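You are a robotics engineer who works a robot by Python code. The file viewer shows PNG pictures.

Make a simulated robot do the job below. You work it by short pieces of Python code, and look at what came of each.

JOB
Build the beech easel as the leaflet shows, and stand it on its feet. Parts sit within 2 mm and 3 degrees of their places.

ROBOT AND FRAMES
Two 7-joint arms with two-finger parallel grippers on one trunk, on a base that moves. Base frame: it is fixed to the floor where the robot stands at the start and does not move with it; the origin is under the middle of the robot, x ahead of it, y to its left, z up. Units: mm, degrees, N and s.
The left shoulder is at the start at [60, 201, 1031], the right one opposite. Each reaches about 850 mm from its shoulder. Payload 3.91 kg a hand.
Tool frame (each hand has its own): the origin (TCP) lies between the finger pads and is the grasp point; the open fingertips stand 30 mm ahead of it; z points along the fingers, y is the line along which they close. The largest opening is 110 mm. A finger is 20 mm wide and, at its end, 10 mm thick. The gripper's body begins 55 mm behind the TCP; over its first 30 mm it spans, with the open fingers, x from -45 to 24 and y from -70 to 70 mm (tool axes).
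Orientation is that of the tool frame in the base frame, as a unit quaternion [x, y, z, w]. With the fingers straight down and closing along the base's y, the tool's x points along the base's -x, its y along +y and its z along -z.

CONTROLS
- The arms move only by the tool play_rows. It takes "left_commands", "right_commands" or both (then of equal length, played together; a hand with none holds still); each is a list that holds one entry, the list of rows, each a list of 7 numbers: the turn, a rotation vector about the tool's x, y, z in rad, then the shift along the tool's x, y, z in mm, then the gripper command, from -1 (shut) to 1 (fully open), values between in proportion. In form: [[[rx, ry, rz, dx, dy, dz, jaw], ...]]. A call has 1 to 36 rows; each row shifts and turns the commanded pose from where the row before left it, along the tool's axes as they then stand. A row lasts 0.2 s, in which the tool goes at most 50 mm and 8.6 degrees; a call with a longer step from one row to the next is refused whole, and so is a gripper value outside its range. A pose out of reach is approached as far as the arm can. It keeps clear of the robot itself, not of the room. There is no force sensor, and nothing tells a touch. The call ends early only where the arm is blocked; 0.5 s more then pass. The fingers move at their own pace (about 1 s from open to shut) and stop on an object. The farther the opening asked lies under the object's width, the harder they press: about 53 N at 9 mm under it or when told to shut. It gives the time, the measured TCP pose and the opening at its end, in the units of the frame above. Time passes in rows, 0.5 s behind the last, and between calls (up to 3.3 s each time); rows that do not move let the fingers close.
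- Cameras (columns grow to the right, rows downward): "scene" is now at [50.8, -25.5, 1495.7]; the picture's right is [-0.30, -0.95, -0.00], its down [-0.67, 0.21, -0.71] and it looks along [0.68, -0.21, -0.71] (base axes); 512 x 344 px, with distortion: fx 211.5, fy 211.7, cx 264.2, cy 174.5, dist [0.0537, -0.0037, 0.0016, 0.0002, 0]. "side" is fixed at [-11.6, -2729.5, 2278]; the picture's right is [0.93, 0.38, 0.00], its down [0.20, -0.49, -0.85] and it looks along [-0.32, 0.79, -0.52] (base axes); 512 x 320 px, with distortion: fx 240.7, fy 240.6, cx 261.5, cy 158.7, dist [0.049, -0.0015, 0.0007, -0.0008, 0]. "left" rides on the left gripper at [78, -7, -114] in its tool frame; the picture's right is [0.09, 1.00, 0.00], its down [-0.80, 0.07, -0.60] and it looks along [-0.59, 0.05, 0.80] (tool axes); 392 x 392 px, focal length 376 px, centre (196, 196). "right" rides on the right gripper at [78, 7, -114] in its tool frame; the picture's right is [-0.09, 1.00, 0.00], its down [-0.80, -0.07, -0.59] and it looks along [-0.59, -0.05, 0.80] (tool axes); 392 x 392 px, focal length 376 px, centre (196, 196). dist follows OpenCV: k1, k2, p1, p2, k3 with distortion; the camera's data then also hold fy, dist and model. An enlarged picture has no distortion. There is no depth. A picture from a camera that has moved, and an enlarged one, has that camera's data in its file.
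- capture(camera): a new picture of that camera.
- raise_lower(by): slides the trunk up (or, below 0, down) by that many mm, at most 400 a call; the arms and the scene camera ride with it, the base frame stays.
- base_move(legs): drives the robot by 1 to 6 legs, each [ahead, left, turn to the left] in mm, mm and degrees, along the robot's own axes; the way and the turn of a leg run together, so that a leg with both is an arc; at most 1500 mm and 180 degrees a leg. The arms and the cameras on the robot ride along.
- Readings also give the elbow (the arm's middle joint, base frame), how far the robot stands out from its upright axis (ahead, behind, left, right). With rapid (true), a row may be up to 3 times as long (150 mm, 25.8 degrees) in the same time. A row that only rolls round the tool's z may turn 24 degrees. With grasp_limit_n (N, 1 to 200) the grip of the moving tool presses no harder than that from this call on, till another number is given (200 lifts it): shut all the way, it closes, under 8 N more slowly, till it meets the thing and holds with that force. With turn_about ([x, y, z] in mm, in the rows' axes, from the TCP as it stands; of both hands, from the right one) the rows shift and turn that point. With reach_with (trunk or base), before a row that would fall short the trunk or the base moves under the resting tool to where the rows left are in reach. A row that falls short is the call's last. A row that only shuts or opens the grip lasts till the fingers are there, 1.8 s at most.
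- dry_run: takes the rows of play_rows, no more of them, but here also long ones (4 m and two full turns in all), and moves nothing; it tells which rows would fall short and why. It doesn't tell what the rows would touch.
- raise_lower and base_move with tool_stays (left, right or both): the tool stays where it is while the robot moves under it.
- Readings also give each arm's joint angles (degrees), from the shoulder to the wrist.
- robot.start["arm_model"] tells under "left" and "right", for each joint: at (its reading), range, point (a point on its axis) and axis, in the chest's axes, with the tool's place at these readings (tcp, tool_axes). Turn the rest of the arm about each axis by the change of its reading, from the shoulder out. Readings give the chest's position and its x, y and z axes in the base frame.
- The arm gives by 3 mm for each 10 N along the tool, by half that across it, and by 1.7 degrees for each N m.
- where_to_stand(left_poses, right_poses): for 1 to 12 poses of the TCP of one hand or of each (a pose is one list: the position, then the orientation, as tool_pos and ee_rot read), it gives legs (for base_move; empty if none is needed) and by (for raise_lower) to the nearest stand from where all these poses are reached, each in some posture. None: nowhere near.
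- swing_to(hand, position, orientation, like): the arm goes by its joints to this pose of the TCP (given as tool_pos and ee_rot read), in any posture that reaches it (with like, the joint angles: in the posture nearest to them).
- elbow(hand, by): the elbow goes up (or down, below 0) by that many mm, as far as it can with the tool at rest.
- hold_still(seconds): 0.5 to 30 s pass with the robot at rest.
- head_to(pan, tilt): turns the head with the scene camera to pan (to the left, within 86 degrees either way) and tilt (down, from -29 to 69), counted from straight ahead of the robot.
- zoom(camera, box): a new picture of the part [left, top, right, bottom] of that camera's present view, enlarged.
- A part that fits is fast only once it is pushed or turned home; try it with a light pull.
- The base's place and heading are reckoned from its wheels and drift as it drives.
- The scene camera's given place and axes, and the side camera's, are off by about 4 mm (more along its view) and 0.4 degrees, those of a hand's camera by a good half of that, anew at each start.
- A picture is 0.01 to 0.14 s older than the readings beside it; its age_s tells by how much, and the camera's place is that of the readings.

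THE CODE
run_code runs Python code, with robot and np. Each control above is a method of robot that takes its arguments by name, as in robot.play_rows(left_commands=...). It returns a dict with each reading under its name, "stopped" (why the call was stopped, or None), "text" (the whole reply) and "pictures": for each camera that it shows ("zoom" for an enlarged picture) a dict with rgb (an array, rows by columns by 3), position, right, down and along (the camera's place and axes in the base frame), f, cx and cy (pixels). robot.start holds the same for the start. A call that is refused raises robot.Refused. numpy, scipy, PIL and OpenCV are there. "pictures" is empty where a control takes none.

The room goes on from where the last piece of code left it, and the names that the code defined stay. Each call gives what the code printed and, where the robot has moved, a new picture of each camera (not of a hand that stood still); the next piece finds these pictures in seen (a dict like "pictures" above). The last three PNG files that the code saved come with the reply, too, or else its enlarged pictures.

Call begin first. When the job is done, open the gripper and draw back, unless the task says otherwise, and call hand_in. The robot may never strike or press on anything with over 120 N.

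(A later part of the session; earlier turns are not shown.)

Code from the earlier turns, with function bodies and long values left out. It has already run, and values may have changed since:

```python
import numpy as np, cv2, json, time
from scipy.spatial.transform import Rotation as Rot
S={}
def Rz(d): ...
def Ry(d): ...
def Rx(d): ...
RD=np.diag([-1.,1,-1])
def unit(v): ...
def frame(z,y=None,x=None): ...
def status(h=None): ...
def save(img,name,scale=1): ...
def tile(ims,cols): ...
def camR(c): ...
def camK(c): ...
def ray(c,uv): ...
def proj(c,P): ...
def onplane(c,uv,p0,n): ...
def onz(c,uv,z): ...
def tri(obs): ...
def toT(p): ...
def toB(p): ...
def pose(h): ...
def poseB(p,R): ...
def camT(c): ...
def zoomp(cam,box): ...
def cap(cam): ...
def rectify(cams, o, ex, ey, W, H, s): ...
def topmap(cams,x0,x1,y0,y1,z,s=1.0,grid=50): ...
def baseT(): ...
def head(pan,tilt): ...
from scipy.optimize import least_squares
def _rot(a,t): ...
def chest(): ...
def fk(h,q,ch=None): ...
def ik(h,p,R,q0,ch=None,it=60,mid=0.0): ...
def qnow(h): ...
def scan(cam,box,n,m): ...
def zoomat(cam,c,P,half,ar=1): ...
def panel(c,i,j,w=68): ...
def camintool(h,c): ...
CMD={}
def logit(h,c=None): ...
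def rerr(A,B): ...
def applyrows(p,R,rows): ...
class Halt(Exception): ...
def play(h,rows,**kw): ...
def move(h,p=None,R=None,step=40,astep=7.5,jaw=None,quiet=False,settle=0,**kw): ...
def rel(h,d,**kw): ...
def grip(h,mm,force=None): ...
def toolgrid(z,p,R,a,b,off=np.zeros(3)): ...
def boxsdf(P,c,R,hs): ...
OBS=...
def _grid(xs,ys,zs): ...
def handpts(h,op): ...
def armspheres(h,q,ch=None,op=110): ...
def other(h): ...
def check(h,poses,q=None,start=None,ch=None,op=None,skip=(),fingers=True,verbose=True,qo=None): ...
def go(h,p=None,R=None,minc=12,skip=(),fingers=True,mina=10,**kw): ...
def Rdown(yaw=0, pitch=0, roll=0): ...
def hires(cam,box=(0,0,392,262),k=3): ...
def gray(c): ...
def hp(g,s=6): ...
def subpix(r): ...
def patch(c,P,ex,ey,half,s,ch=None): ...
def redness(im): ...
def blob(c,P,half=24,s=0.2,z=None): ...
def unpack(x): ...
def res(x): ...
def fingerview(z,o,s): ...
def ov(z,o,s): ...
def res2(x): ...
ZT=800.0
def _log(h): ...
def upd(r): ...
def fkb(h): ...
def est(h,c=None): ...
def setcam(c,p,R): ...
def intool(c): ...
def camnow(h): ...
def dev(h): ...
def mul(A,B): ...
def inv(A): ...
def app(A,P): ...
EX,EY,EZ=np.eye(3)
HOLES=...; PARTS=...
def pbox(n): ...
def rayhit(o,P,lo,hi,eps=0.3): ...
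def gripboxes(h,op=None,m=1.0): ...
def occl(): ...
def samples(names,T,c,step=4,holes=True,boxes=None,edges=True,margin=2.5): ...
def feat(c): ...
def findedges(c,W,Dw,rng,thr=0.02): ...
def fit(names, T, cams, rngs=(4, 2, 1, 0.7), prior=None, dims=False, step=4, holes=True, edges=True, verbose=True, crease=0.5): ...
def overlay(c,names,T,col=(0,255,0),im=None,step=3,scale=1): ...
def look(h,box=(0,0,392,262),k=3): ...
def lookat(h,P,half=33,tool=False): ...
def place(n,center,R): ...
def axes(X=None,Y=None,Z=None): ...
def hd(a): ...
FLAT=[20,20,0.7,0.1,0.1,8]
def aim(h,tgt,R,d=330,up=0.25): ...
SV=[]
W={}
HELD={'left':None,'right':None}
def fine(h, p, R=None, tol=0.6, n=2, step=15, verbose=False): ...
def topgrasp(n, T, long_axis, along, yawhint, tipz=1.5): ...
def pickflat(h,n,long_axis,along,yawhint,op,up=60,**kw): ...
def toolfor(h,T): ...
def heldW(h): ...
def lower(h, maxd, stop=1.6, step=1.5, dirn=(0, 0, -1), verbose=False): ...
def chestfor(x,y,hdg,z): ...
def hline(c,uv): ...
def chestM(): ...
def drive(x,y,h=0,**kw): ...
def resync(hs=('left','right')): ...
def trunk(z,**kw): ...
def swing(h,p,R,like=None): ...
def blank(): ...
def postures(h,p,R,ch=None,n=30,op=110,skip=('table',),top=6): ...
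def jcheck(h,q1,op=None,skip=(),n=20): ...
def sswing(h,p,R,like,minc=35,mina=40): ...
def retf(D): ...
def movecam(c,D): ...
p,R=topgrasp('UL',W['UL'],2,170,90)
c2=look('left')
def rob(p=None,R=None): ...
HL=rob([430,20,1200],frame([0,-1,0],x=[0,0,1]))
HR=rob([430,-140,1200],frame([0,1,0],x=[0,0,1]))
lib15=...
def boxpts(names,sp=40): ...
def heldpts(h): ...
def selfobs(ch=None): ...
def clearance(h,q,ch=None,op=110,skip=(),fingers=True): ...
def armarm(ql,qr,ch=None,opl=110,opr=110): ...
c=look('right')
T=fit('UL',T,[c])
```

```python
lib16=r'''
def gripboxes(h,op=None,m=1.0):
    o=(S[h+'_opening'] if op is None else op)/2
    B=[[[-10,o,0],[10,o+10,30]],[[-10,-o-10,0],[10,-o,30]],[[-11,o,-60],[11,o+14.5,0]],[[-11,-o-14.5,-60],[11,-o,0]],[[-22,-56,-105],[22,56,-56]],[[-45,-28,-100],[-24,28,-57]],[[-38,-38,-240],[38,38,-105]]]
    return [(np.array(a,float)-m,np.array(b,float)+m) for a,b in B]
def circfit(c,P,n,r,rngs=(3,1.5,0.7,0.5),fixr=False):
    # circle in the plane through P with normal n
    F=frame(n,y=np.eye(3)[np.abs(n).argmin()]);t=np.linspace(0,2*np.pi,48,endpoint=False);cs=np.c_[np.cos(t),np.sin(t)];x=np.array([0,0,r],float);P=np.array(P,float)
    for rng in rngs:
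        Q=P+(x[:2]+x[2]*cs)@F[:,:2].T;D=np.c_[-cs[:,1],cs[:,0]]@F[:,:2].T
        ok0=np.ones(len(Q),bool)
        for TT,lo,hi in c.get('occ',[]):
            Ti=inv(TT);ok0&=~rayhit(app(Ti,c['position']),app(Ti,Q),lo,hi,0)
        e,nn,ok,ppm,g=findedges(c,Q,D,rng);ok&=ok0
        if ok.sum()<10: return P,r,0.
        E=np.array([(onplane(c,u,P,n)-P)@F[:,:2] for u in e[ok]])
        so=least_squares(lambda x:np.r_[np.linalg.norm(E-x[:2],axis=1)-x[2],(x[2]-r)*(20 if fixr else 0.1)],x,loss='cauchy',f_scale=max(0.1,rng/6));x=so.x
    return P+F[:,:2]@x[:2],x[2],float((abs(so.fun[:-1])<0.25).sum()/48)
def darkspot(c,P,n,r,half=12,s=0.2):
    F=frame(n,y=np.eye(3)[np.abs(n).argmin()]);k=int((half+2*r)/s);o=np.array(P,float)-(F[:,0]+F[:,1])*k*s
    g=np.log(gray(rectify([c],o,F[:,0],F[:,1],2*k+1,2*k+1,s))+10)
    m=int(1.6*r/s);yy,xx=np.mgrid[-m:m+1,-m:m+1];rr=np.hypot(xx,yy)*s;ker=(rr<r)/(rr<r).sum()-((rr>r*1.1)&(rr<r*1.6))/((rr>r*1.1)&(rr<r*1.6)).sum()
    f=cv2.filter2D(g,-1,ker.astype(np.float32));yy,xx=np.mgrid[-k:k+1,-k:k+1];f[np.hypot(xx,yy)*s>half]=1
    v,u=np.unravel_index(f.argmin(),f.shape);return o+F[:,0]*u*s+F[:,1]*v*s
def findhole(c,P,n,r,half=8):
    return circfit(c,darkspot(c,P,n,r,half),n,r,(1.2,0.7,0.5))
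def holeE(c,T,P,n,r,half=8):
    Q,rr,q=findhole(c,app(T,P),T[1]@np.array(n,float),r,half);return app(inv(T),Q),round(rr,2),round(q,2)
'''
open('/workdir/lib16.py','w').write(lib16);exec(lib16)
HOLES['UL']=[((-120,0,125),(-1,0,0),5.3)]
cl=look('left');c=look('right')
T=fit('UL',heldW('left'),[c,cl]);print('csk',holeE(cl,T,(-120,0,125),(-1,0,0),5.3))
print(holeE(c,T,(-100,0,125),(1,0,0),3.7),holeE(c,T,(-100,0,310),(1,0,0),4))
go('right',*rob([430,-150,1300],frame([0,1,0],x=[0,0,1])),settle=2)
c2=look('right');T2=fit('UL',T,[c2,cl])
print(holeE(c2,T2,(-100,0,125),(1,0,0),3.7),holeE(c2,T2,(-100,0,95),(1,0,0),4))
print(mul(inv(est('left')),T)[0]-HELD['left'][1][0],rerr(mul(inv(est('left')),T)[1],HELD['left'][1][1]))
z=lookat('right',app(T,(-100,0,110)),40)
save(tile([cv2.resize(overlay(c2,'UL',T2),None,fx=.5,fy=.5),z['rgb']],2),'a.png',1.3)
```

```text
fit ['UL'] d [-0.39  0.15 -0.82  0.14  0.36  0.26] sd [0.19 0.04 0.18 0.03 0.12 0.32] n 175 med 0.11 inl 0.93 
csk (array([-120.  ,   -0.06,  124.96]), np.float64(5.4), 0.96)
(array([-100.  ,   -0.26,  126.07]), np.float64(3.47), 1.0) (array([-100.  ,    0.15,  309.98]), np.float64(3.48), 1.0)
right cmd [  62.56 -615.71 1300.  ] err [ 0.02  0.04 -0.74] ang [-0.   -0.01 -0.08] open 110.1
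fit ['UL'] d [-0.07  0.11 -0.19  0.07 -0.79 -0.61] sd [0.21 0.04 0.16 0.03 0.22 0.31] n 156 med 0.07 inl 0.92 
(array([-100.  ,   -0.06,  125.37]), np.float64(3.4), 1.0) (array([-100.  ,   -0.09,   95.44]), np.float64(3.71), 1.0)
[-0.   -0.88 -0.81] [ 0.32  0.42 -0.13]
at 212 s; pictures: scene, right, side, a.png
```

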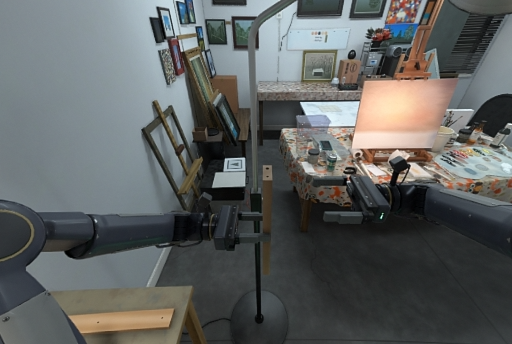

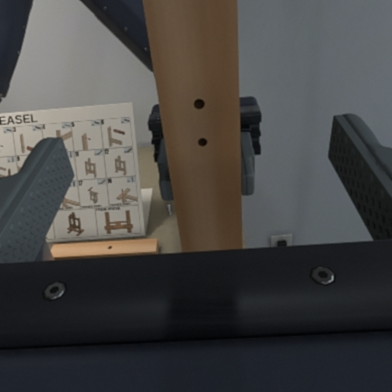

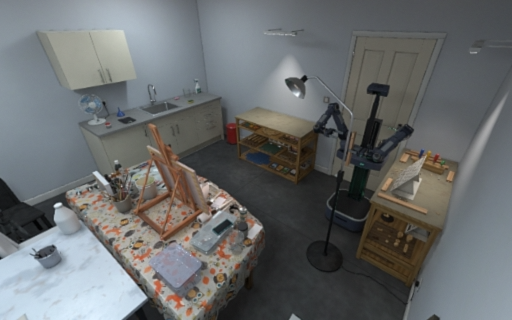

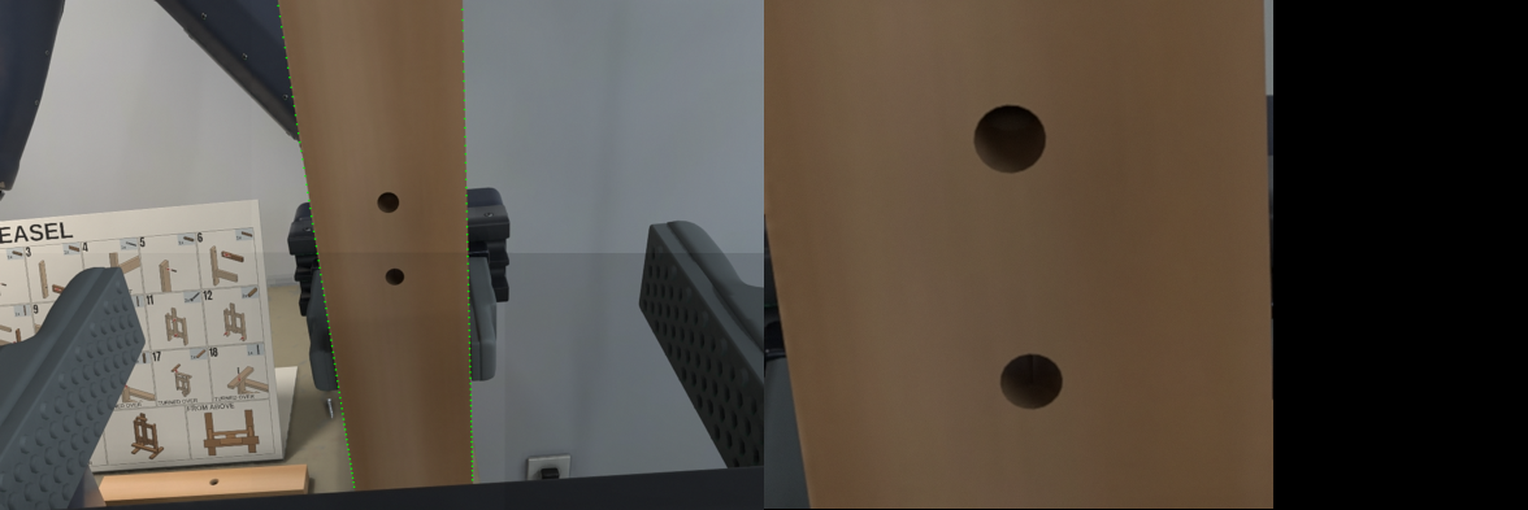

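```python
HOLES['UL']=[((-120,0,125),(-1,0,0),5.35),((-100,0,125),(1,0,0),3.4),((-100,0,95),(1,0,0),3.75),((-100,0,310),(1,0,0),3.75)]
HOLES['UR']=[((120,0,125),(1,0,0),5.35),((100,0,125),(-1,0,0),3.4),((100,0,95),(-1,0,0),3.75),((100,0,310),(-1,0,0),3.75)]
lib17=r'''
def gpose(T,P,z,x): return mul(T,(np.array(P,float),frame(z,x=x)))
def along(h,d,**kw): return rel(h,CMD[h][1][:,2]*d,**kw)
def take(h,names,T,G,op,back=45,release=True,opo=None,retreat=60):
    # h takes the thing at pose T from the other hand, with its tool at G
    o=other(h);p,R=G
    go(h,p-R[:,2]*back,R,jaw=op,quiet=True)
    fine(h,p-R[:,2]*back*0.75,R)
    along(h,back*0.75,step=10,settle=1)
    w=grip(h,0);play(h,[[0,0,0,0,0,0,-1]]);print('dev',dev(h),dev(o))
    HELD[h]=(names,mul(inv(est(h)),mul(est(o),HELD[o][1])))
    if release:
        grip(o,opo or op);HELD[o]=None;along(o,-retreat,step=20,quiet=True)
    return w
'''
open('/workdir/lib17.py','w').write(lib17);exec(lib17)
T=fit('UL',T,[c,c2,cl]);HELD['left']=('UL',mul(inv(est('left')),T))
G=gpose(T,(-89,0,138),-EX,-EZ);print(G)
take('right','UL',T,G,80,release=False)
z=look('right');save(overlay(z,'UL',heldW('right')),'a.png',0.6)
```

```text
fit ['UL'] d [-0.71 -0.01 -0.53 -0.   -0.46 -0.23] sd [0.16 0.04 0.09 0.02 0.05 0.25] n 349 med 0.11 inl 0.88 
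(array([ 188.6 , -615.76, 1230.88]), array([[-0.01, -0.01,  1.  ],
       [ 0.  , -1.  , -0.01],
       [ 1.  ,  0.  ,  0.01]]))
right cmd [ 188.86 -616.63 1231.3 ] err [-0.54  0.22 -0.37] ang [-0.   -0.28  0.1 ] open 80.2
right opening 55.7
dev (array([ 0.19,  0.76, -0.04]), array([ 0.2 , -0.01,  0.16])) (array([0.32, 0.14, 0.52]), array([ 0.04,  0.16, -0.46]))
at 218 s; pictures: scene, right, left, side, a.png
```

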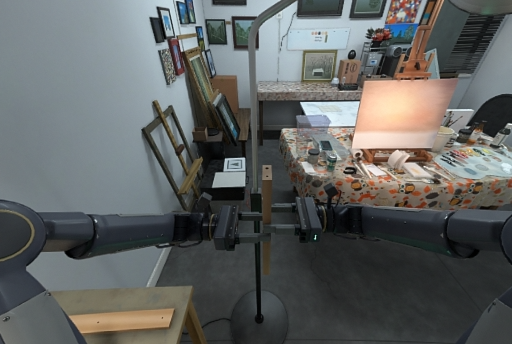

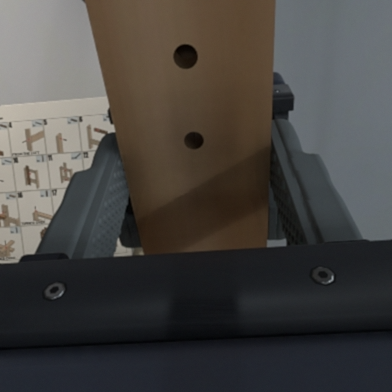

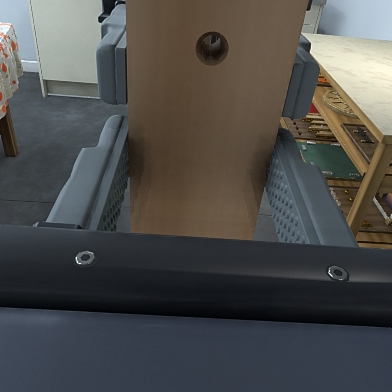

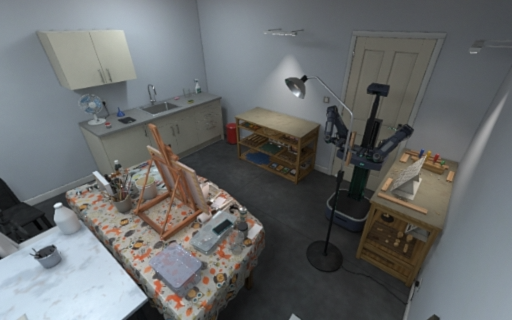

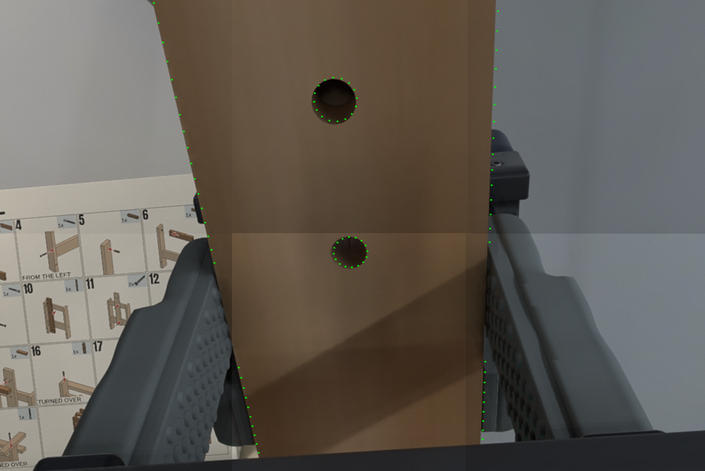

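```python
grip('left',80);HELD['left']=None;along('left',-70,step=20)
go('left',*rob([420,230,1260],RD),jaw=110)
go('right',*rob([430,-150,1230],RD))
lib18=r'''
def drive2(x,y,h,via=None):
    # shift first (to via), then turn, then shift
    if via is not None: drive(via[0],via[1],baseT()[2])
    return drive(x,y,h)
'''
exec(lib18);open('/workdir/lib17.py','a').write(lib18)
drive2(110,30,0,via=(110,-50))
head(0,52)
status()
```

```text
left opening 79.6
left cmd [ 302.56 -617.25 1200.  ] err [ 2.41  1.05 -0.51] ang [ 0.    0.04 -0.37] open 79.6
left cmd [ 442.62 -608.15 1260.  ] err [0.8  0.71 1.54] ang [-0.09  0.   -0.81] open 109.7
right cmd [  62.56 -615.71 1230.  ] err [-0.15 -0.43 -0.39] ang [-0.01 -0.06 -0.04] open 55.7
base [109.53 -52.63 -90.17] None [480.0, 287.0, 387.0, 365.0]
base [110.64  31.04   1.73] None [481.0, 287.0, 388.0, 364.0]
left [ 518.71  277.64 1261.4 ] x [-1.   -0.02  0.  ] z [ 0.  0. -1.] open 109.7 J [0.5, 10.0, 16.6, 83.8, -22.1, 92.2, 15.4]
right [ 542.85 -101.67 1228.5 ] x [-1.   -0.03  0.  ] z [-0. -0. -1.] open 55.7 J [-14.6, 16.0, 9.2, 86.7, -20.9, 86.0, 26.9]
at 237 s; pictures: scene, right, left, side
```

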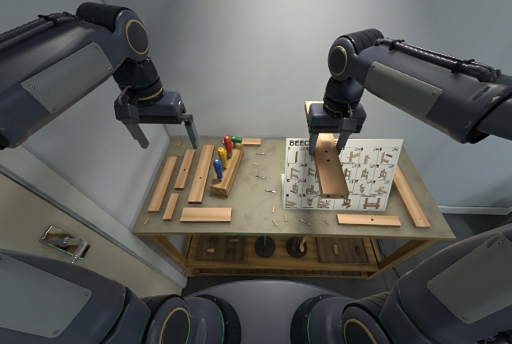

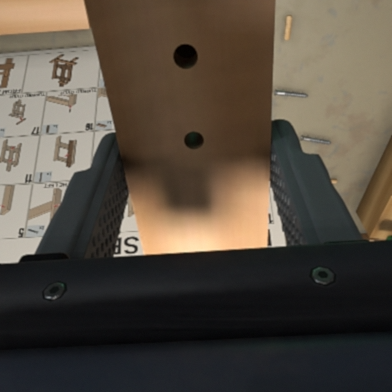

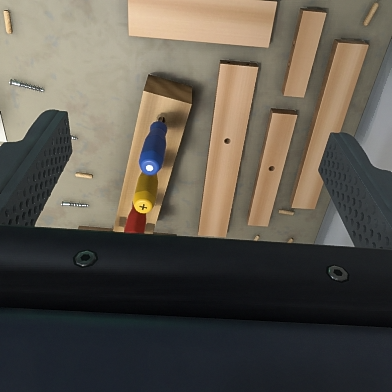

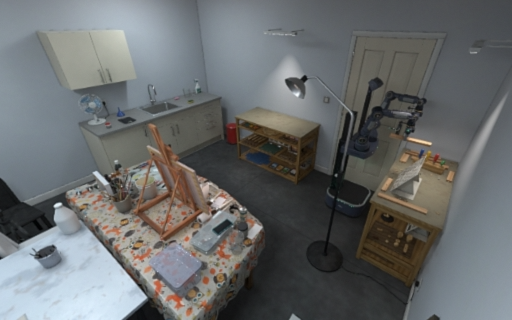

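```python
PARTS['BLK']=[[-135,-36,0],[135,36,85]];HOLES['BLK']=[]
a=onz(SV[0],np.array([490,362])/.7,800);b=onz(SV[0],np.array([604,396])/.7,800);f_=onz(SV[3],np.array([1285-823,925-550])/.7,800)
print(a,b,f_,np.linalg.norm(a-b),np.linalg.norm(a-f_))
tp=onplane(SV[0],np.array([503,407])/.7,a,f_-a);print(tp)
X=unit(f_-a);Rb=axes(X=X,Z=EZ);Lb=np.linalg.norm(a-f_);Wb=np.linalg.norm(a-b)
PARTS['BLK']=[[0,0,0],[Lb,Wb,tp[2]-800]]
W['BLK']=fit('BLK',(a,Rb),SV,rngs=(4,2,1,1),prior=[5,5,.3,.1,.1,3],dims=True,crease=1)
c=look('left')
save(tile([overlay(x,'BLK',W['BLK']) for x in (SV[0],SV[1],SV[3],c)],2),'a.png',0.6)
Tn=fit('UR',W['UR'],[c],rngs=(12,6,3,1.5,1),prior=FLAT);D=mul(W['UR'],inv(Tn));print(D[0],rerr(D[1],np.eye(3)))
Tn=fit('LR',W['LR'],[c],rngs=(12,6,3,1.5,1),prior=FLAT);D=mul(W['LR'],inv(Tn));print(D[0],rerr(D[1],np.eye(3)))
```

```text
[649.45 202.58 800.  ] [665.31 271.22 800.  ] [918.5  148.02 800.  ] 70.44996983137696 274.5306624114011
[648.98 200.29 873.05]
fit ['BLK'] d [-0.76 -1.18 -0.38  0.05  0.05  0.12] sd [0.13 0.03 0.14 0.04 0.06 0.02] n 483 med 0.12 inl 0.81 dims [274.19  70.31  69.31]
fit ['UR'] d [-3.38 -4.28  0.1   0.   -0.    4.09] sd [0.35 0.18 0.67 0.1  0.1  0.09] n 90 med 0.25 inl 0.60 
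[-18.21  61.03  -0.05] [-0.    0.   -4.09]
fit ['LR'] d [-8.66 -0.23 -0.   -0.   -0.    1.32] sd [ 0.55 19.99  0.7   0.1   0.1   0.07] n 47 med 0.03 inl 1.00 
[ 2.48 13.05  0.  ] [ 0.    0.   -1.32]
at 237 s; pictures: a.png
```

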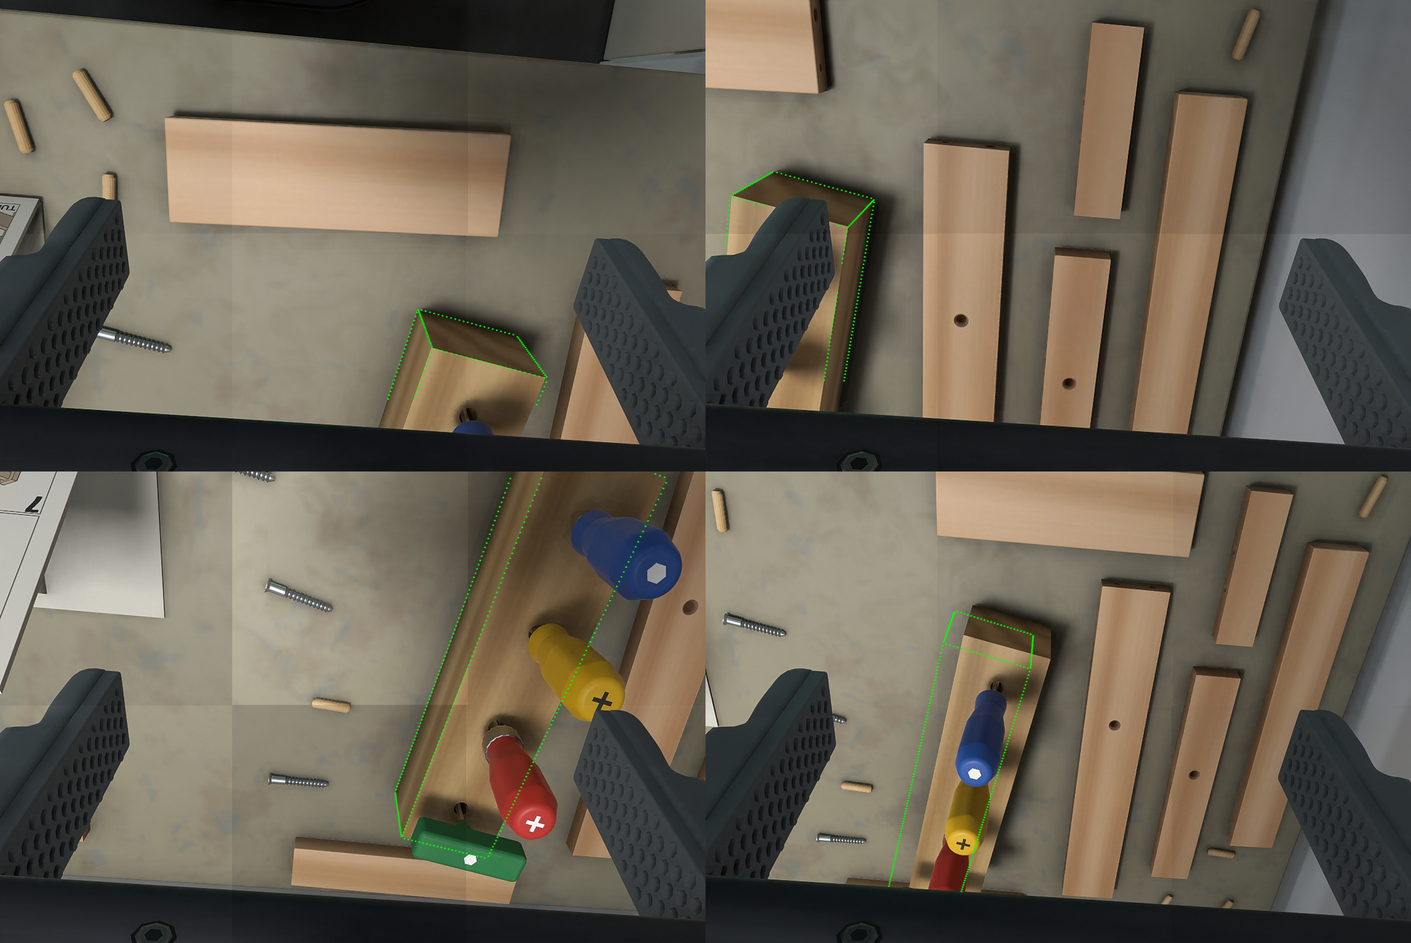

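```python
lib19=r'''
def search(items,cams,span=25,ang=3,st=1.5,ast=0.5,cen=None):
    # items: list of (names,T); returns the planar shift D that brings the models onto the pictures
    data=[];allP=[]
    for c in cams:
        P=[];Dd=[]
        for names,T in items:
            if isinstance(names,str):names=[names]
            p,d,k=samples(names,T,c,7,holes=False)
            if len(p):P.append(app(T,p));Dd.append(d@T[1].T)
        if not P:continue
        P=np.vstack(P);Dd=np.vstack(Dd);allP.append(P)
        uv=proj(c,P);t=proj(c,P+Dd*.5)-uv;t/=np.linalg.norm(t,axis=1)[:,None]+1e-9;n=np.c_[-t[:,1],t[:,0]]
        ppm=np.median(c['f']/((P-c['position'])@np.array(c['along'])));sg=max(1,0.6*st*ppm)
        F=np.stack([cv2.GaussianBlur(f,(0,0),sg) for f in feat(c)],-1)
        data.append((c,P,n,np.gradient(F,axis=1)*sg,np.gradient(F,axis=0)*sg))
    cen=np.vstack(allP).mean(0) if cen is None else cen
    g=np.arange(-span,span+.01,st);sh=np.array([[x,y,0] for x in g for y in g]);best=(-1,)
    for a in np.arange(-ang,ang+.01,ast):
        sc=0
        for c,P,n,gx,gy in data:
            Q=((P-cen)@Rz(a).T+cen)[None]+sh[:,None];uv=proj(c,Q.reshape(-1,3)).reshape(len(sh),-1,2).astype(int)
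            H,Wd=gx.shape[:2];u=np.clip(uv[...,0],0,Wd-1);v=np.clip(uv[...,1],0,H-1)
            m=np.linalg.norm(gx[v,u]*n[None,:,0:1]+gy[v,u]*n[None,:,1:2],axis=2)
            sc=sc+np.minimum(m,0.15).sum(1)
        i=sc.argmax()
        if sc[i]>best[0]:best=(sc[i],a,sh[i])
    print('search',best[1],best[2]);R=Rz(best[1]);return cen-R@cen+best[2],R
def reloc(cams,names=('BLK',),**kw):
    D=search([(n,W[n]) for n in names],cams,**kw)
    n=names[0];Tn=fit(n,mul(D,W[n]),cams,rngs=(2,1,0.8),prior=[5,5,.5,.05,.05,1],crease=1)
    D=mul(W[n],inv(Tn));a=np.degrees(np.arctan2(D[1][1,0],D[1][0,0]));ce=app(Tn,pbox(n).mean(0));t=app(D,ce)-Rz(a)@ce;t[2]=0
    D=(t,Rz(a));retf(D);print('reloc: turn %.2f'%a,'shift at landmark',app(D,ce)-ce,'base',baseT());return D
def locate(n,T,cams,span=12,ang=4,prior=FLAT,**kw):
    D=search([(n,T)],cams,span,ang);return fit(n,mul(D,T),cams,rngs=(2,1,0.7),prior=prior,**kw)
'''
open('/workdir/lib19.py','w').write(lib19);exec(lib19)
lo,hi=pbox('BLK');ce=app(W['BLK'],(lo+hi)/2);PARTS['BLK']=[[-137,-35.1,-34.8],[137,35.1,34.8]];W['BLK']=(ce,W['BLK'][1]);print(ce)
OBS['block']=(ce,W['BLK'][1],np.array([137,35,36.]))
t0=time.time();D=reloc([c],('BLK','UR','LR','FL','CL'));print(time.time()-t0);c=movecam(c,D)
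im=None
for n in ('BLK','UR','LR','FL','CL','LE'): im=overlay(c,n,W[n],im=im)
save(im,'a.png',0.8)
```

```text
[790.22 208.64 836.14]
search 1.5 [-10.  17.   0.]
fit ['BLK'] d [-1.62 -0.71  0.64 -0.   -0.02 -0.25] sd [0.15 0.04 0.35 0.05 0.04 0.02] n 200 med 0.10 inl 0.99 
reloc: turn -1.25 shift at landmark [  8.36 -18.19   0.  ] base [114.95  27.35   0.48]
3.8726441860198975
at 237 s; pictures: a.png
```

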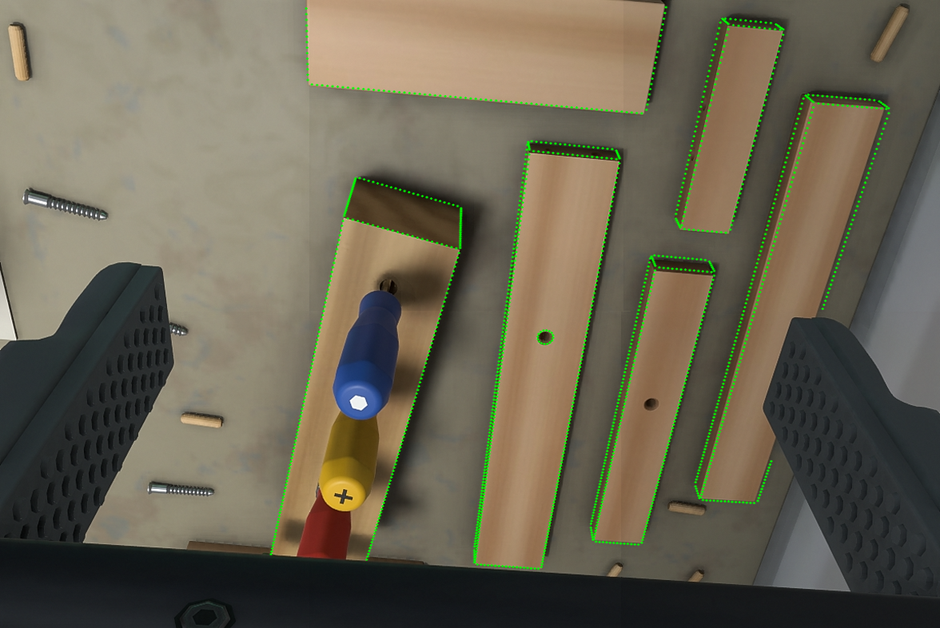

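```python
lib20=r'''
def putdown(h,T,op,up=40,back=80,R=None):
    p,R=toolfor(h,T)
    go(h,p+[0,0,up],R,step=25,quiet=True)
    fine(h,p+[0,0,2.5],R)
    t,g=lower(h,7,stop=1.2,step=1);print('touch after',t,'give %.1f'%g)
    if g>1.5: rel(h,[0,0,g-1.0],quiet=True)
    n=HELD[h][0];Tn=heldW(h)
    grip(h,op);HELD[h]=None
    along(h,-back,step=20,quiet=True)
    return Tn
'''
open('/workdir/lib20.py','w').write(lib20);exec(lib20)
trunk(1070)
go('left',[480,340,1180],RD)
z=look('right');T=fit('UL',heldW('right'),[z],prior=[1,1,1,.5,.5,.5]);HELD['right']=('UL',mul(inv(z['tool']),T))
Tn=place('UL',[618,114,810.3],axes(X=EZ,Z=EX))
p,R=toolfor('right',Tn)
go('right',[500,0,1180],R)
go('right',p+[-60,-10,250],R)
go('right',p+[0,0,90],R)
W['UL']=putdown('right',Tn,70,back=110)
c=look('right');W['UL']=fit('UL',W['UL'],[c],prior=[3,3,.5,.1,.1,2])
save(overlay(c,'UL',W['UL']),'a.png',0.6)
print(app(W['UL'],(-100,0,95)))
```

```text
chest [115.5, -0.8, 1070.5] None
left cmd [ 480.  340. 1180.] err [-0.91  0.5  -0.12] ang [-0.11 -0.04 -0.01] open 109.7
fit ['UL'] d [ 0.3  -0.69 -0.52  0.15 -0.24 -0.  ] sd [0.15 0.09 0.29 0.45 0.29 0.08] n 71 med 0.05 inl 0.97 
right cmd [ 500.   -0. 1180.] err [0.9  1.2  0.89] ang [-0.05  0.14  0.28] open 55.7
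right cmd [ 525.82  104.11 1081.79] err [ 0.11  1.15 -0.88] ang [-0.09  0.17  0.29] open 55.7
right cmd [585.82 114.11 921.79] err [ 2.38 -1.71 -1.51] ang [-0.13  0.15  0.26] open 55.7
touch after 4 give 1.7
right opening 69.8
fit ['UL'] d [-0.28  1.59  1.38 -0.01 -0.05  0.21] sd [0.14 0.04 0.24 0.1  0.09 0.03] n 114 med 0.07 inl 1.00 
[541.51 114.88 821.08]
at 255 s; pictures: scene, right, left, side, a.png
```

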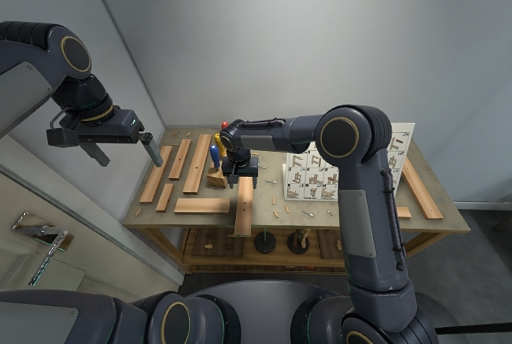

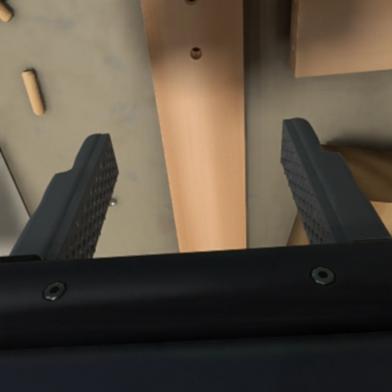

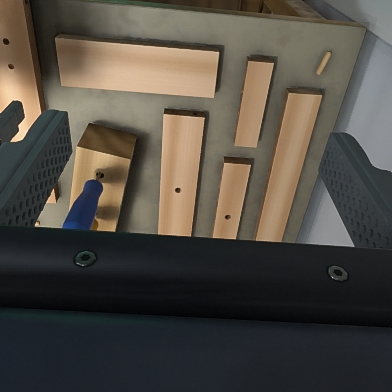

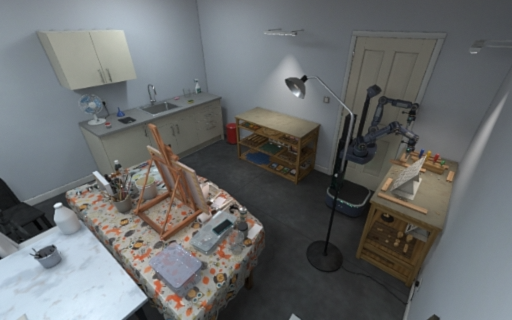

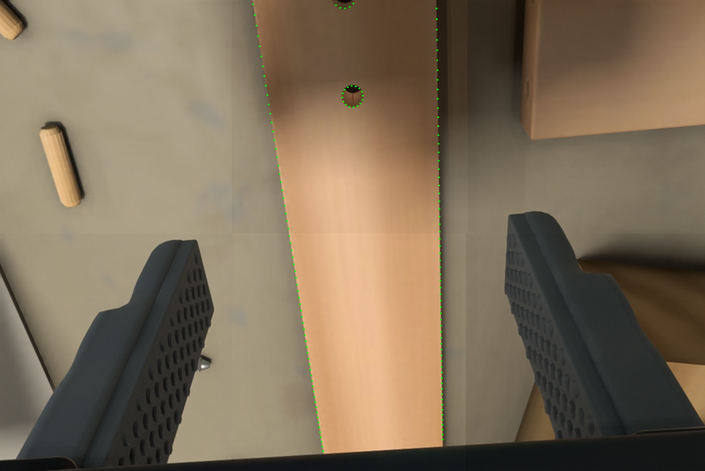

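```python
lib21=r'''
# solids of revolution: pieces = [(rings[(s,r)], open_rings)], s along the axis from the reference point
DOWEL=[([(-15,2.9),(-13.8,3.95),(13.8,3.95),(15,2.9)],())]
def basis(d):
    d=unit(d);return frame(d,y=np.eye(3)[np.abs(d).argmin()])
def revsamples(model,P,d,c,step=0.8,srange=None):
    F=basis(d);t=np.linspace(0,2*np.pi,48,endpoint=False);Q=[];D=[]
    for rings,op in model:
        L=np.vstack([np.c_[r*np.cos(t),r*np.sin(t),np.full(48,s)] for s,r in rings]);uv=proj(c,P+L@F.T)
        hl=cv2.convexHull(uv.astype(np.float32),returnPoints=False).ravel()
        for i,j in zip(hl,np.roll(hl,-1)):
            if i//48==j//48 and i//48 in op: continue
            ln=np.linalg.norm(L[j]-L[i]);n=max(1,int(ln/step))
            for k in range(n):Q.append(L[i]+(L[j]-L[i])*(k+.5)/n);D.append((L[j]-L[i])/ln)
    Q=np.array(Q);D=np.array(D);Wp=P+Q@F.T;ok=np.ones(len(Q),bool)
    for TT,lo,hi in c.get('occ',[]):
        Ti=inv(TT);ok&=~rayhit(app(Ti,c['position']),app(Ti,Wp),lo,hi,0)
    if srange is not None: ok&=(Q[:,2]>=srange[0])&(Q[:,2]<=srange[1])
    uv=proj(c,Wp);H,Wd=c['rgb'].shape[:2];ok&=(uv[:,0]>4)&(uv[:,0]<Wd-4)&(uv[:,1]>4)&(uv[:,1]<H-4)
    return Q[ok],D[ok],F
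def fitrev(model,P,d,cams,rngs=(2.5,1.2,0.7,0.5),sp=(5,5,5),sa=5,Rp=None,sad=None,srange=None,verbose=True):
    # prior: sp = sigmas of the shift along the columns of Rp; sa = sigma of the tilt; sad = (direction, sigma) holds the tilt towards that direction
    P0=np.array(P,float);d0=unit(d);Rp=np.eye(3) if Rp is None else Rp;F0=basis(d0);x=np.zeros(5)
    def mk(x): return P0+x[:3],Rot.from_rotvec(F0[:,:2]@np.radians(x[3:])).as_matrix()
    for rng in rngs:
        Pc,Rc=mk(x);ob=[]
        for c in cams:
            Q,D,F=revsamples(model,Pc,Rc@d0,c,srange=srange)
            if len(Q)==0:continue
            e,n,ok,ppm,g=findedges(c,Pc+Q@F.T,D@F.T,rng)
            ob.append((c,(Q@F.T@Rc)[ok],e[ok],n[ok],ppm[ok],np.minimum(1,g[ok]/0.05)))
        def rs(x):
            Pc,Rc=mk(x);return np.concatenate([((proj(c,Pc+Q@Rc.T)-e)*n).sum(1)/ppm*w for c,Q,e,n,ppm,w in ob])
        sc=max(0.1,rng/5)
        def ff(x):
            r=rs(x)/sc;r=np.sign(r)*np.sqrt(np.log1p(r*r));ex=[] if sad is None else [np.degrees((mk(x)[1]@d0-d0)@sad[0])/sad[1]]
            return np.r_[r*0.5,(Rp.T@x[:3])/np.array(sp,float),x[3:]/sa,ex]
        so=least_squares(ff,x,max_nfev=25);x=so.x
    r=rs(x);Pc,Rc=mk(x)
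    if verbose: print('fitrev d',x,'sd',np.sqrt(np.diag(np.linalg.inv(so.jac.T@so.jac))),'n',len(r),'med %.2f inl %.2f'%(np.median(abs(r)),np.mean(abs(r)<0.3)))
    return Pc,Rc@d0
def revoverlay(c,model,P,d,col=(0,255,0),im=None,srange=None):
    im=c['rgb'].copy() if im is None else im;Q,D,F=revsamples(model,np.array(P,float),d,c,1.0,srange)
    if len(Q):
        for u in proj(c,P+Q@F.T)-.5: cv2.circle(im,tuple((u*16).astype(int).tolist()),12,col,-1,cv2.LINE_AA,4)
    return im
def blob(c,P,half=26,s=0.2):
    P=np.array(P,float);n=int(half/s);o=P-np.array([-1,-1,0])*n*s
    im=rectify([c],o,[0,-1,0],[-1,0,0],2*n+1,2*n+1,s);f=cv2.GaussianBlur(im.astype(np.float32),(0,0),1)
    r=(f[...,0]-f[...,1])/(f.sum(2)+20);val=im.sum(2)>0
    m=cv2.morphologyEx((r>np.median(r[val])+0.02).astype(np.uint8),cv2.MORPH_OPEN,np.ones((5,5)))
    k,lab,st,ce=cv2.connectedComponentsWithStats(m);best=None
    for i in range(1,k):
        a=st[i,4]*s*s;d=np.linalg.norm(ce[i]-n)*s
        if 150<a<450 and (best is None or d<best[0]): best=(d,i,a)
    if best is None: raise Halt('no dowel seen')
    v,u=np.nonzero(lab==best[1]);Q=o+u[:,None]*s*np.array([0,-1,0])+v[:,None]*s*np.array([-1,0,0])
    w,V=np.linalg.eigh(np.cov(Q[:,:2].T));return Q.mean(0),np.r_[V[:,1],0]
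ZD=804.6
def seedowel(h,P,half=40):
    z=lookat(h,[P[0],P[1],ZD],half);Q,d=blob(z,[P[0],P[1],ZD])
    Q,d=fitrev(DOWEL,Q,d,[z],sp=(3,3,0.3),sad=(EZ,0.1));d[2]=0
    return Q,unit(d),z
'''
open('/workdir/lib21.py','w').write(lib21);exec(lib21)
go('right',[520,0,1120],RD)
go('right',[450,-300,1120],RD)
go('left',[480,150,1150],RD)
R=Rdown(0,-15);go('left',aim('left',[570,0,804],R,270),R,settle=2)
ims=[];DW=[]
for P in ([591,3],[532,-4],[553,-48]):
    Q,d,z=seedowel('left',P);print(Q,d);DW.append((Q,d));ims.append(revoverlay(z,DOWEL,Q,d))
save(tile(ims,3),'a.png',1.2)
```

```text
right cmd [ 520.   -0. 1120.] err [ 0.63 -0.35 -0.11] ang [-0.07  0.17  0.01] open 69.8
right cmd [ 450. -300. 1120.] err [-0.79 -2.2  -0.61] ang [-0.08  0.15 -0.05] open 69.8
left cmd [ 480.  150. 1150.] err [ 1.6  -1.71  2.74] ang [0.01 0.01 0.07] open 109.7
left cmd [581.42  -0.89 939.84] err [ 0.19 -2.06 -0.91] ang [ 0.11 -0.04  0.05] open 109.7
fitrev d [-0.03 -0.13 -0.15 -0.01  0.34] sd [0.07 0.03 0.29 0.1  0.22] n 120 med 0.07 inl 0.95
[592.04   2.23 804.45] [-1.    0.04  0.  ]
fitrev d [-0.11 -0.08 -0.31 -0.   -0.08] sd [0.04 0.03 0.27 0.1  0.23] n 120 med 0.05 inl 0.96
[533.54  -4.55 804.29] [-0.84 -0.54  0.  ]
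fitrev d [-0.28 -0.3  -0.25 -0.   -0.88] sd [0.04 0.05 0.27 0.1  0.2 ] n 120 med 0.03 inl 0.97
[554.31 -48.14 804.35] [-0.96 -0.26  0.  ]
at 264 s; pictures: scene, right, left, side, a.png
```

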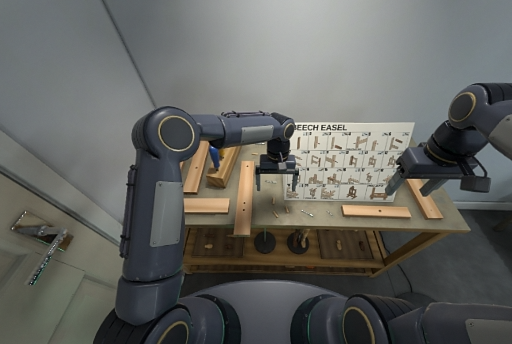

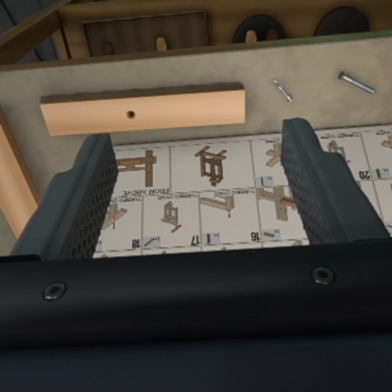

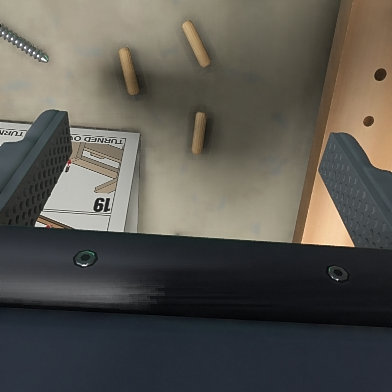

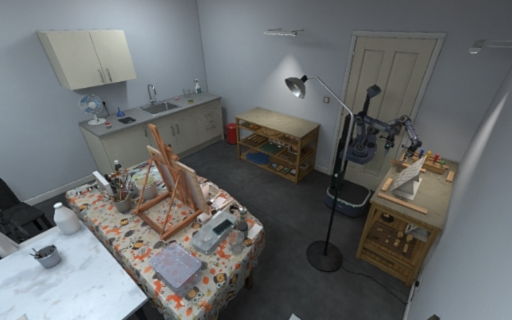

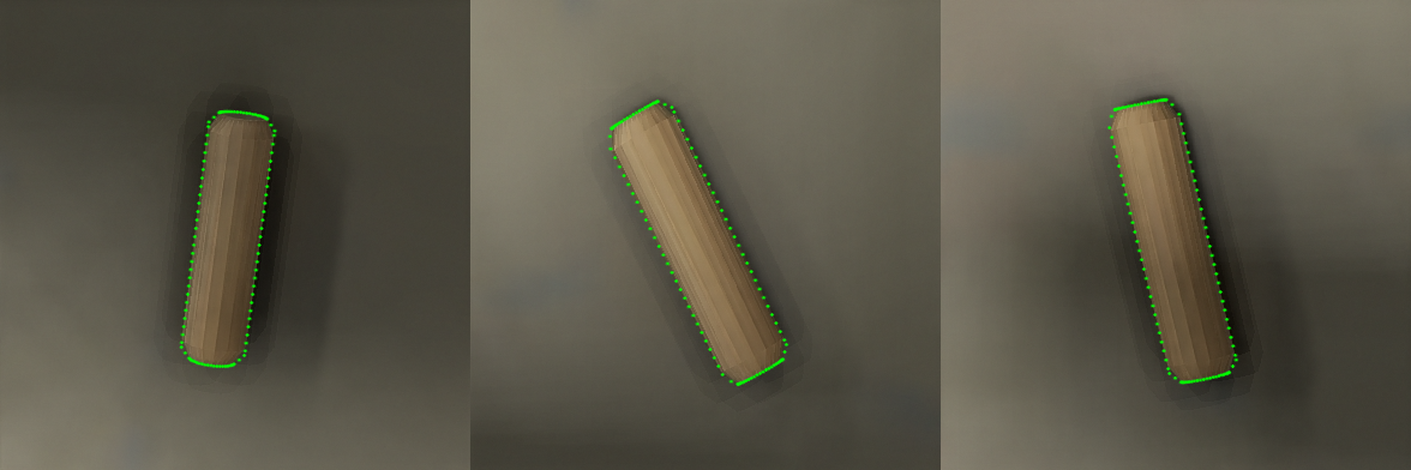

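```python
lib22=r'''
DOWEL=[([(-15,2.75),(-13,3.9),(13,3.9),(15,2.75)],())]
ZD=804.4
def tiltgrasp(Q,u,tilt,s,side=1):
    # fingers lean so that they point along u and down; the low corner lies under Q+s*u. side=1: camera below, -1: camera above
    u=unit([u[0],u[1],0]);t=np.radians(tilt);z=u*np.sin(t)-EZ*np.cos(t);x=(-u*np.cos(t)-EZ*np.sin(t))*side
    R=frame(z,x=x);A=np.array(Q,float)+u*s;A[2]=ZT+0.4
    return A-R@np.array([10*side,0,30.]),R
def touchdown(h,p,R,back=0.2):
    fine(h,p+[0,0,12],R)
    rel(h,[0,0,-10.5],step=6,quiet=True,settle=1)
    e0=dev(h)[0][2];t,g=lower(h,7,stop=1.7,step=1)
    zt=est(h)[0][2];print('touch: travel',t,'give %.2f'%g,'z-plan %.2f'%(zt-p[2]))
    if g>1.0: rel(h,[0,0,g-0.4+back],quiet=True,settle=1)
    print('xy err',est(h)[0]-p)
'''
open('/workdir/lib22.py','w').write(lib22);exec(lib22)
Q,d=DW[0];u=-d
p,R=tiltgrasp(Q,u,45,-9.5)
go('left',[540,20,1000],RD,jaw=24)
o=check('left',[(p+[0,0,80],R),(p+[0,0,5],R)])
go('left',p+[0,0,80],R)
touchdown('left',p,R)
z=lookat('left',Q,50);save(revoverlay(z,DOWEL,Q,u),'a.png',1.5)
```

```text
left cmd [ 540.   20. 1000.] err [ 1.07 -0.48 -1.05] ang [-0.19 -0.06  0.2 ] open 24.2
chk [568.   3. 909.] ikerr 0.2 clear 48 leaf:f arm 199 [ -50.   52.  -13.  118. -114.   33.  144.]
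chk [568.   3. 834.] ikerr 0.0 clear 5 table:f arm 199 [ -44.   65.  -10.  115. -128.   40.  159.]
left cmd [568.42   3.18 908.68] err [ 1.63 -1.5  -0.29] ang [0.17 0.07 0.31] open 24.2
touch: travel 5 give 2.74 z-plan 0.02
xy err [-1.11 -0.85  0.59]
at 274 s; pictures: scene, left, side, a.png
```

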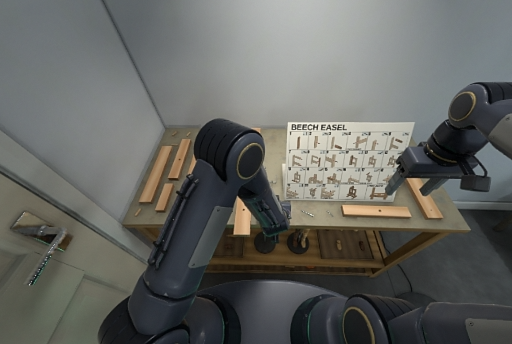

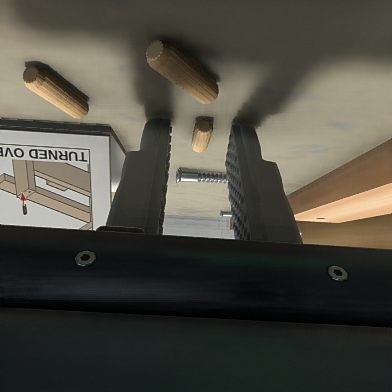

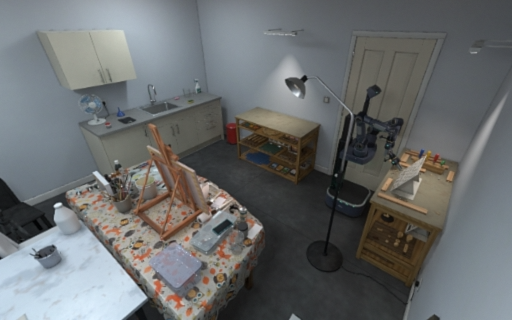

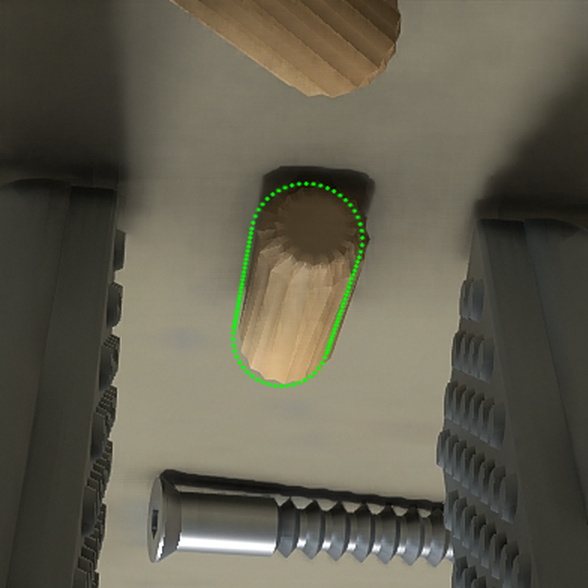

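```python
grip('left',0,force=7);play('left',[[0,0,0,0,0,0,-1]]*3);print(S['left_opening'])
grip('left',0,force=200);play('left',[[0,0,0,0,0,0,-1]]*3);print(S['left_opening'],dev('left'))
Ti=inv(est('left'));Qh=app(Ti,Q);dh=Ti[1]@u;print(Qh,dh)
Qh[1]=0;dh[1]=0;dh=unit(dh)
rel('left',[0,0,15],step=5)
rel('left',[0,0,65],step=20)
z=lookat('left',Qh,40,tool=True);T=z['tool']
save(revoverlay(z,DOWEL,app(T,Qh),T[1]@dh),'a.png',1.5)
print(S['left_opening'])
```

```text
left opening 6.1
6.1
left opening 6.1
6.1 (array([ 0.8 , -1.73,  1.12]), array([0.21, 0.22, 0.15]))
[ 1.1  -0.04 35.02] [-0.71 -0.    0.71]
left cmd [567.3    4.79 843.89] err [ 0.4  -1.61  0.89] ang [0.16 0.21 0.1 ] open 6.1
left cmd [567.3    4.79 908.89] err [-0.38 -2.14 -0.  ] ang [0.19 0.23 0.06] open 6.1
6.1
at 279 s; pictures: scene, left, side, a.png
```

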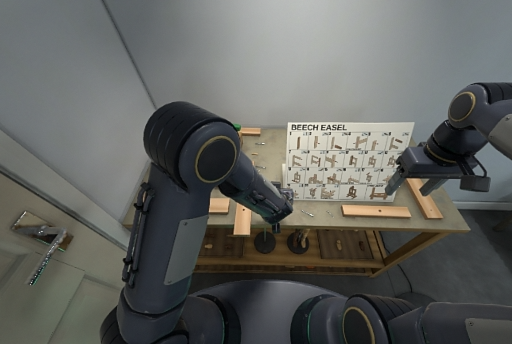

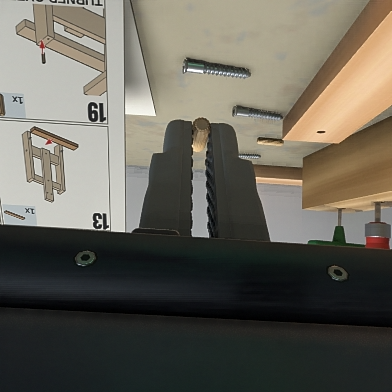

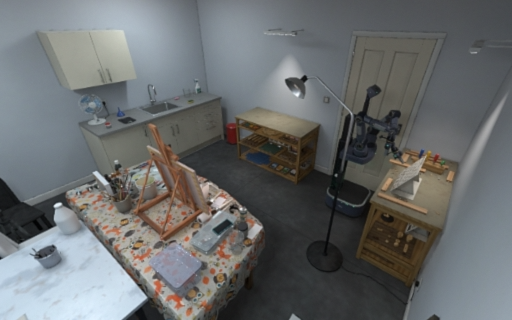

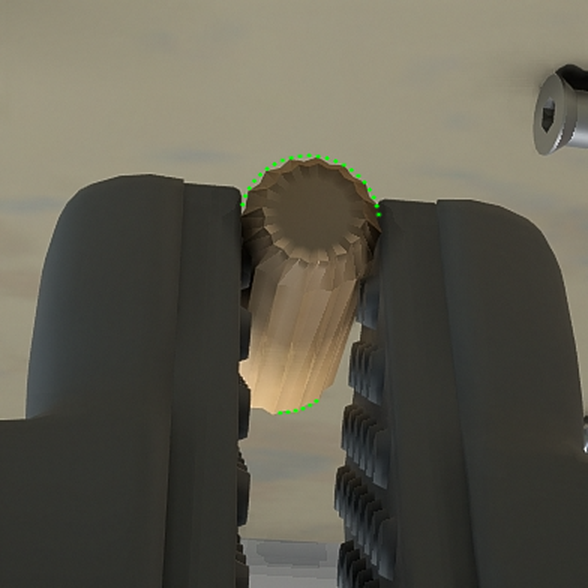

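```python
lib23=r'''
def observer(h,tgt,az,el,d=260,up=0.25):
    R=Rdown(az,90-el-(36.4-np.degrees(np.arctan(up))));return aim(h,tgt,R,d,up),R
def toolat(tipW,R,tipH): return np.array(tipW,float)-R@tipH,R
def align(R,a,b):
    # least turn of R so that tool vector a points along b
    v=R@a;ax=np.cross(v,b);s=np.linalg.norm(ax)
    return R if s<1e-9 else Rot.from_rotvec(ax/s*np.arctan2(s,v@b)).as_matrix()@R
'''
open('/workdir/lib23.py','w').write(lib23);exec(lib23)
H=app(W['UL'],(-100,0,95));tipH=Qh+15*dh
R=align(Rdown(90,-45),dh,-EZ)
go('left',[560,60,1000],RD)
p,_=toolat(H+[0,-22,15],R,tipH)
go('left',p+[0,0,100],R);go('left',p,R,settle=2)
po=observer('right',H+[0,0,10],35,32,270)
o=check('right',[([450,-150,1050],po[1]),po],op=110)
z=lookat('left',H,45);print(H,findhole(z,H,EZ,3.75))
save(z['rgb'],'a.png',1.3)
```

```text
left cmd [ 560.   60. 1000.] err [0.59 0.74 0.48] ang [-0.17  0.25 -0.08] open 6.1
left cmd [541.51 118.45 975.04] err [-0.02 -1.57  0.2 ] ang [-0.15  0.    0.01] open 6.1
left cmd [541.51 118.45 875.04] err [-0.78  0.1   1.45] ang [-0.08 -0.02 -0.06] open 6.1
chk [ 450. -150. 1050.] ikerr 0.1 clear 111 shoulders arm 231 [-14. -15. -11. 138.  -5.  28. -33.]
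chk [457.  59. 930.] ikerr 0.3 clear 83 platform arm 49 [ -26.   36.   16.  136. -121.   29.  117.]
[541.51 114.88 821.08] (array([538.91, 115.48, 821.08]), 3.75, 0.0)
at 286 s; pictures: scene, left, side, a.png
```

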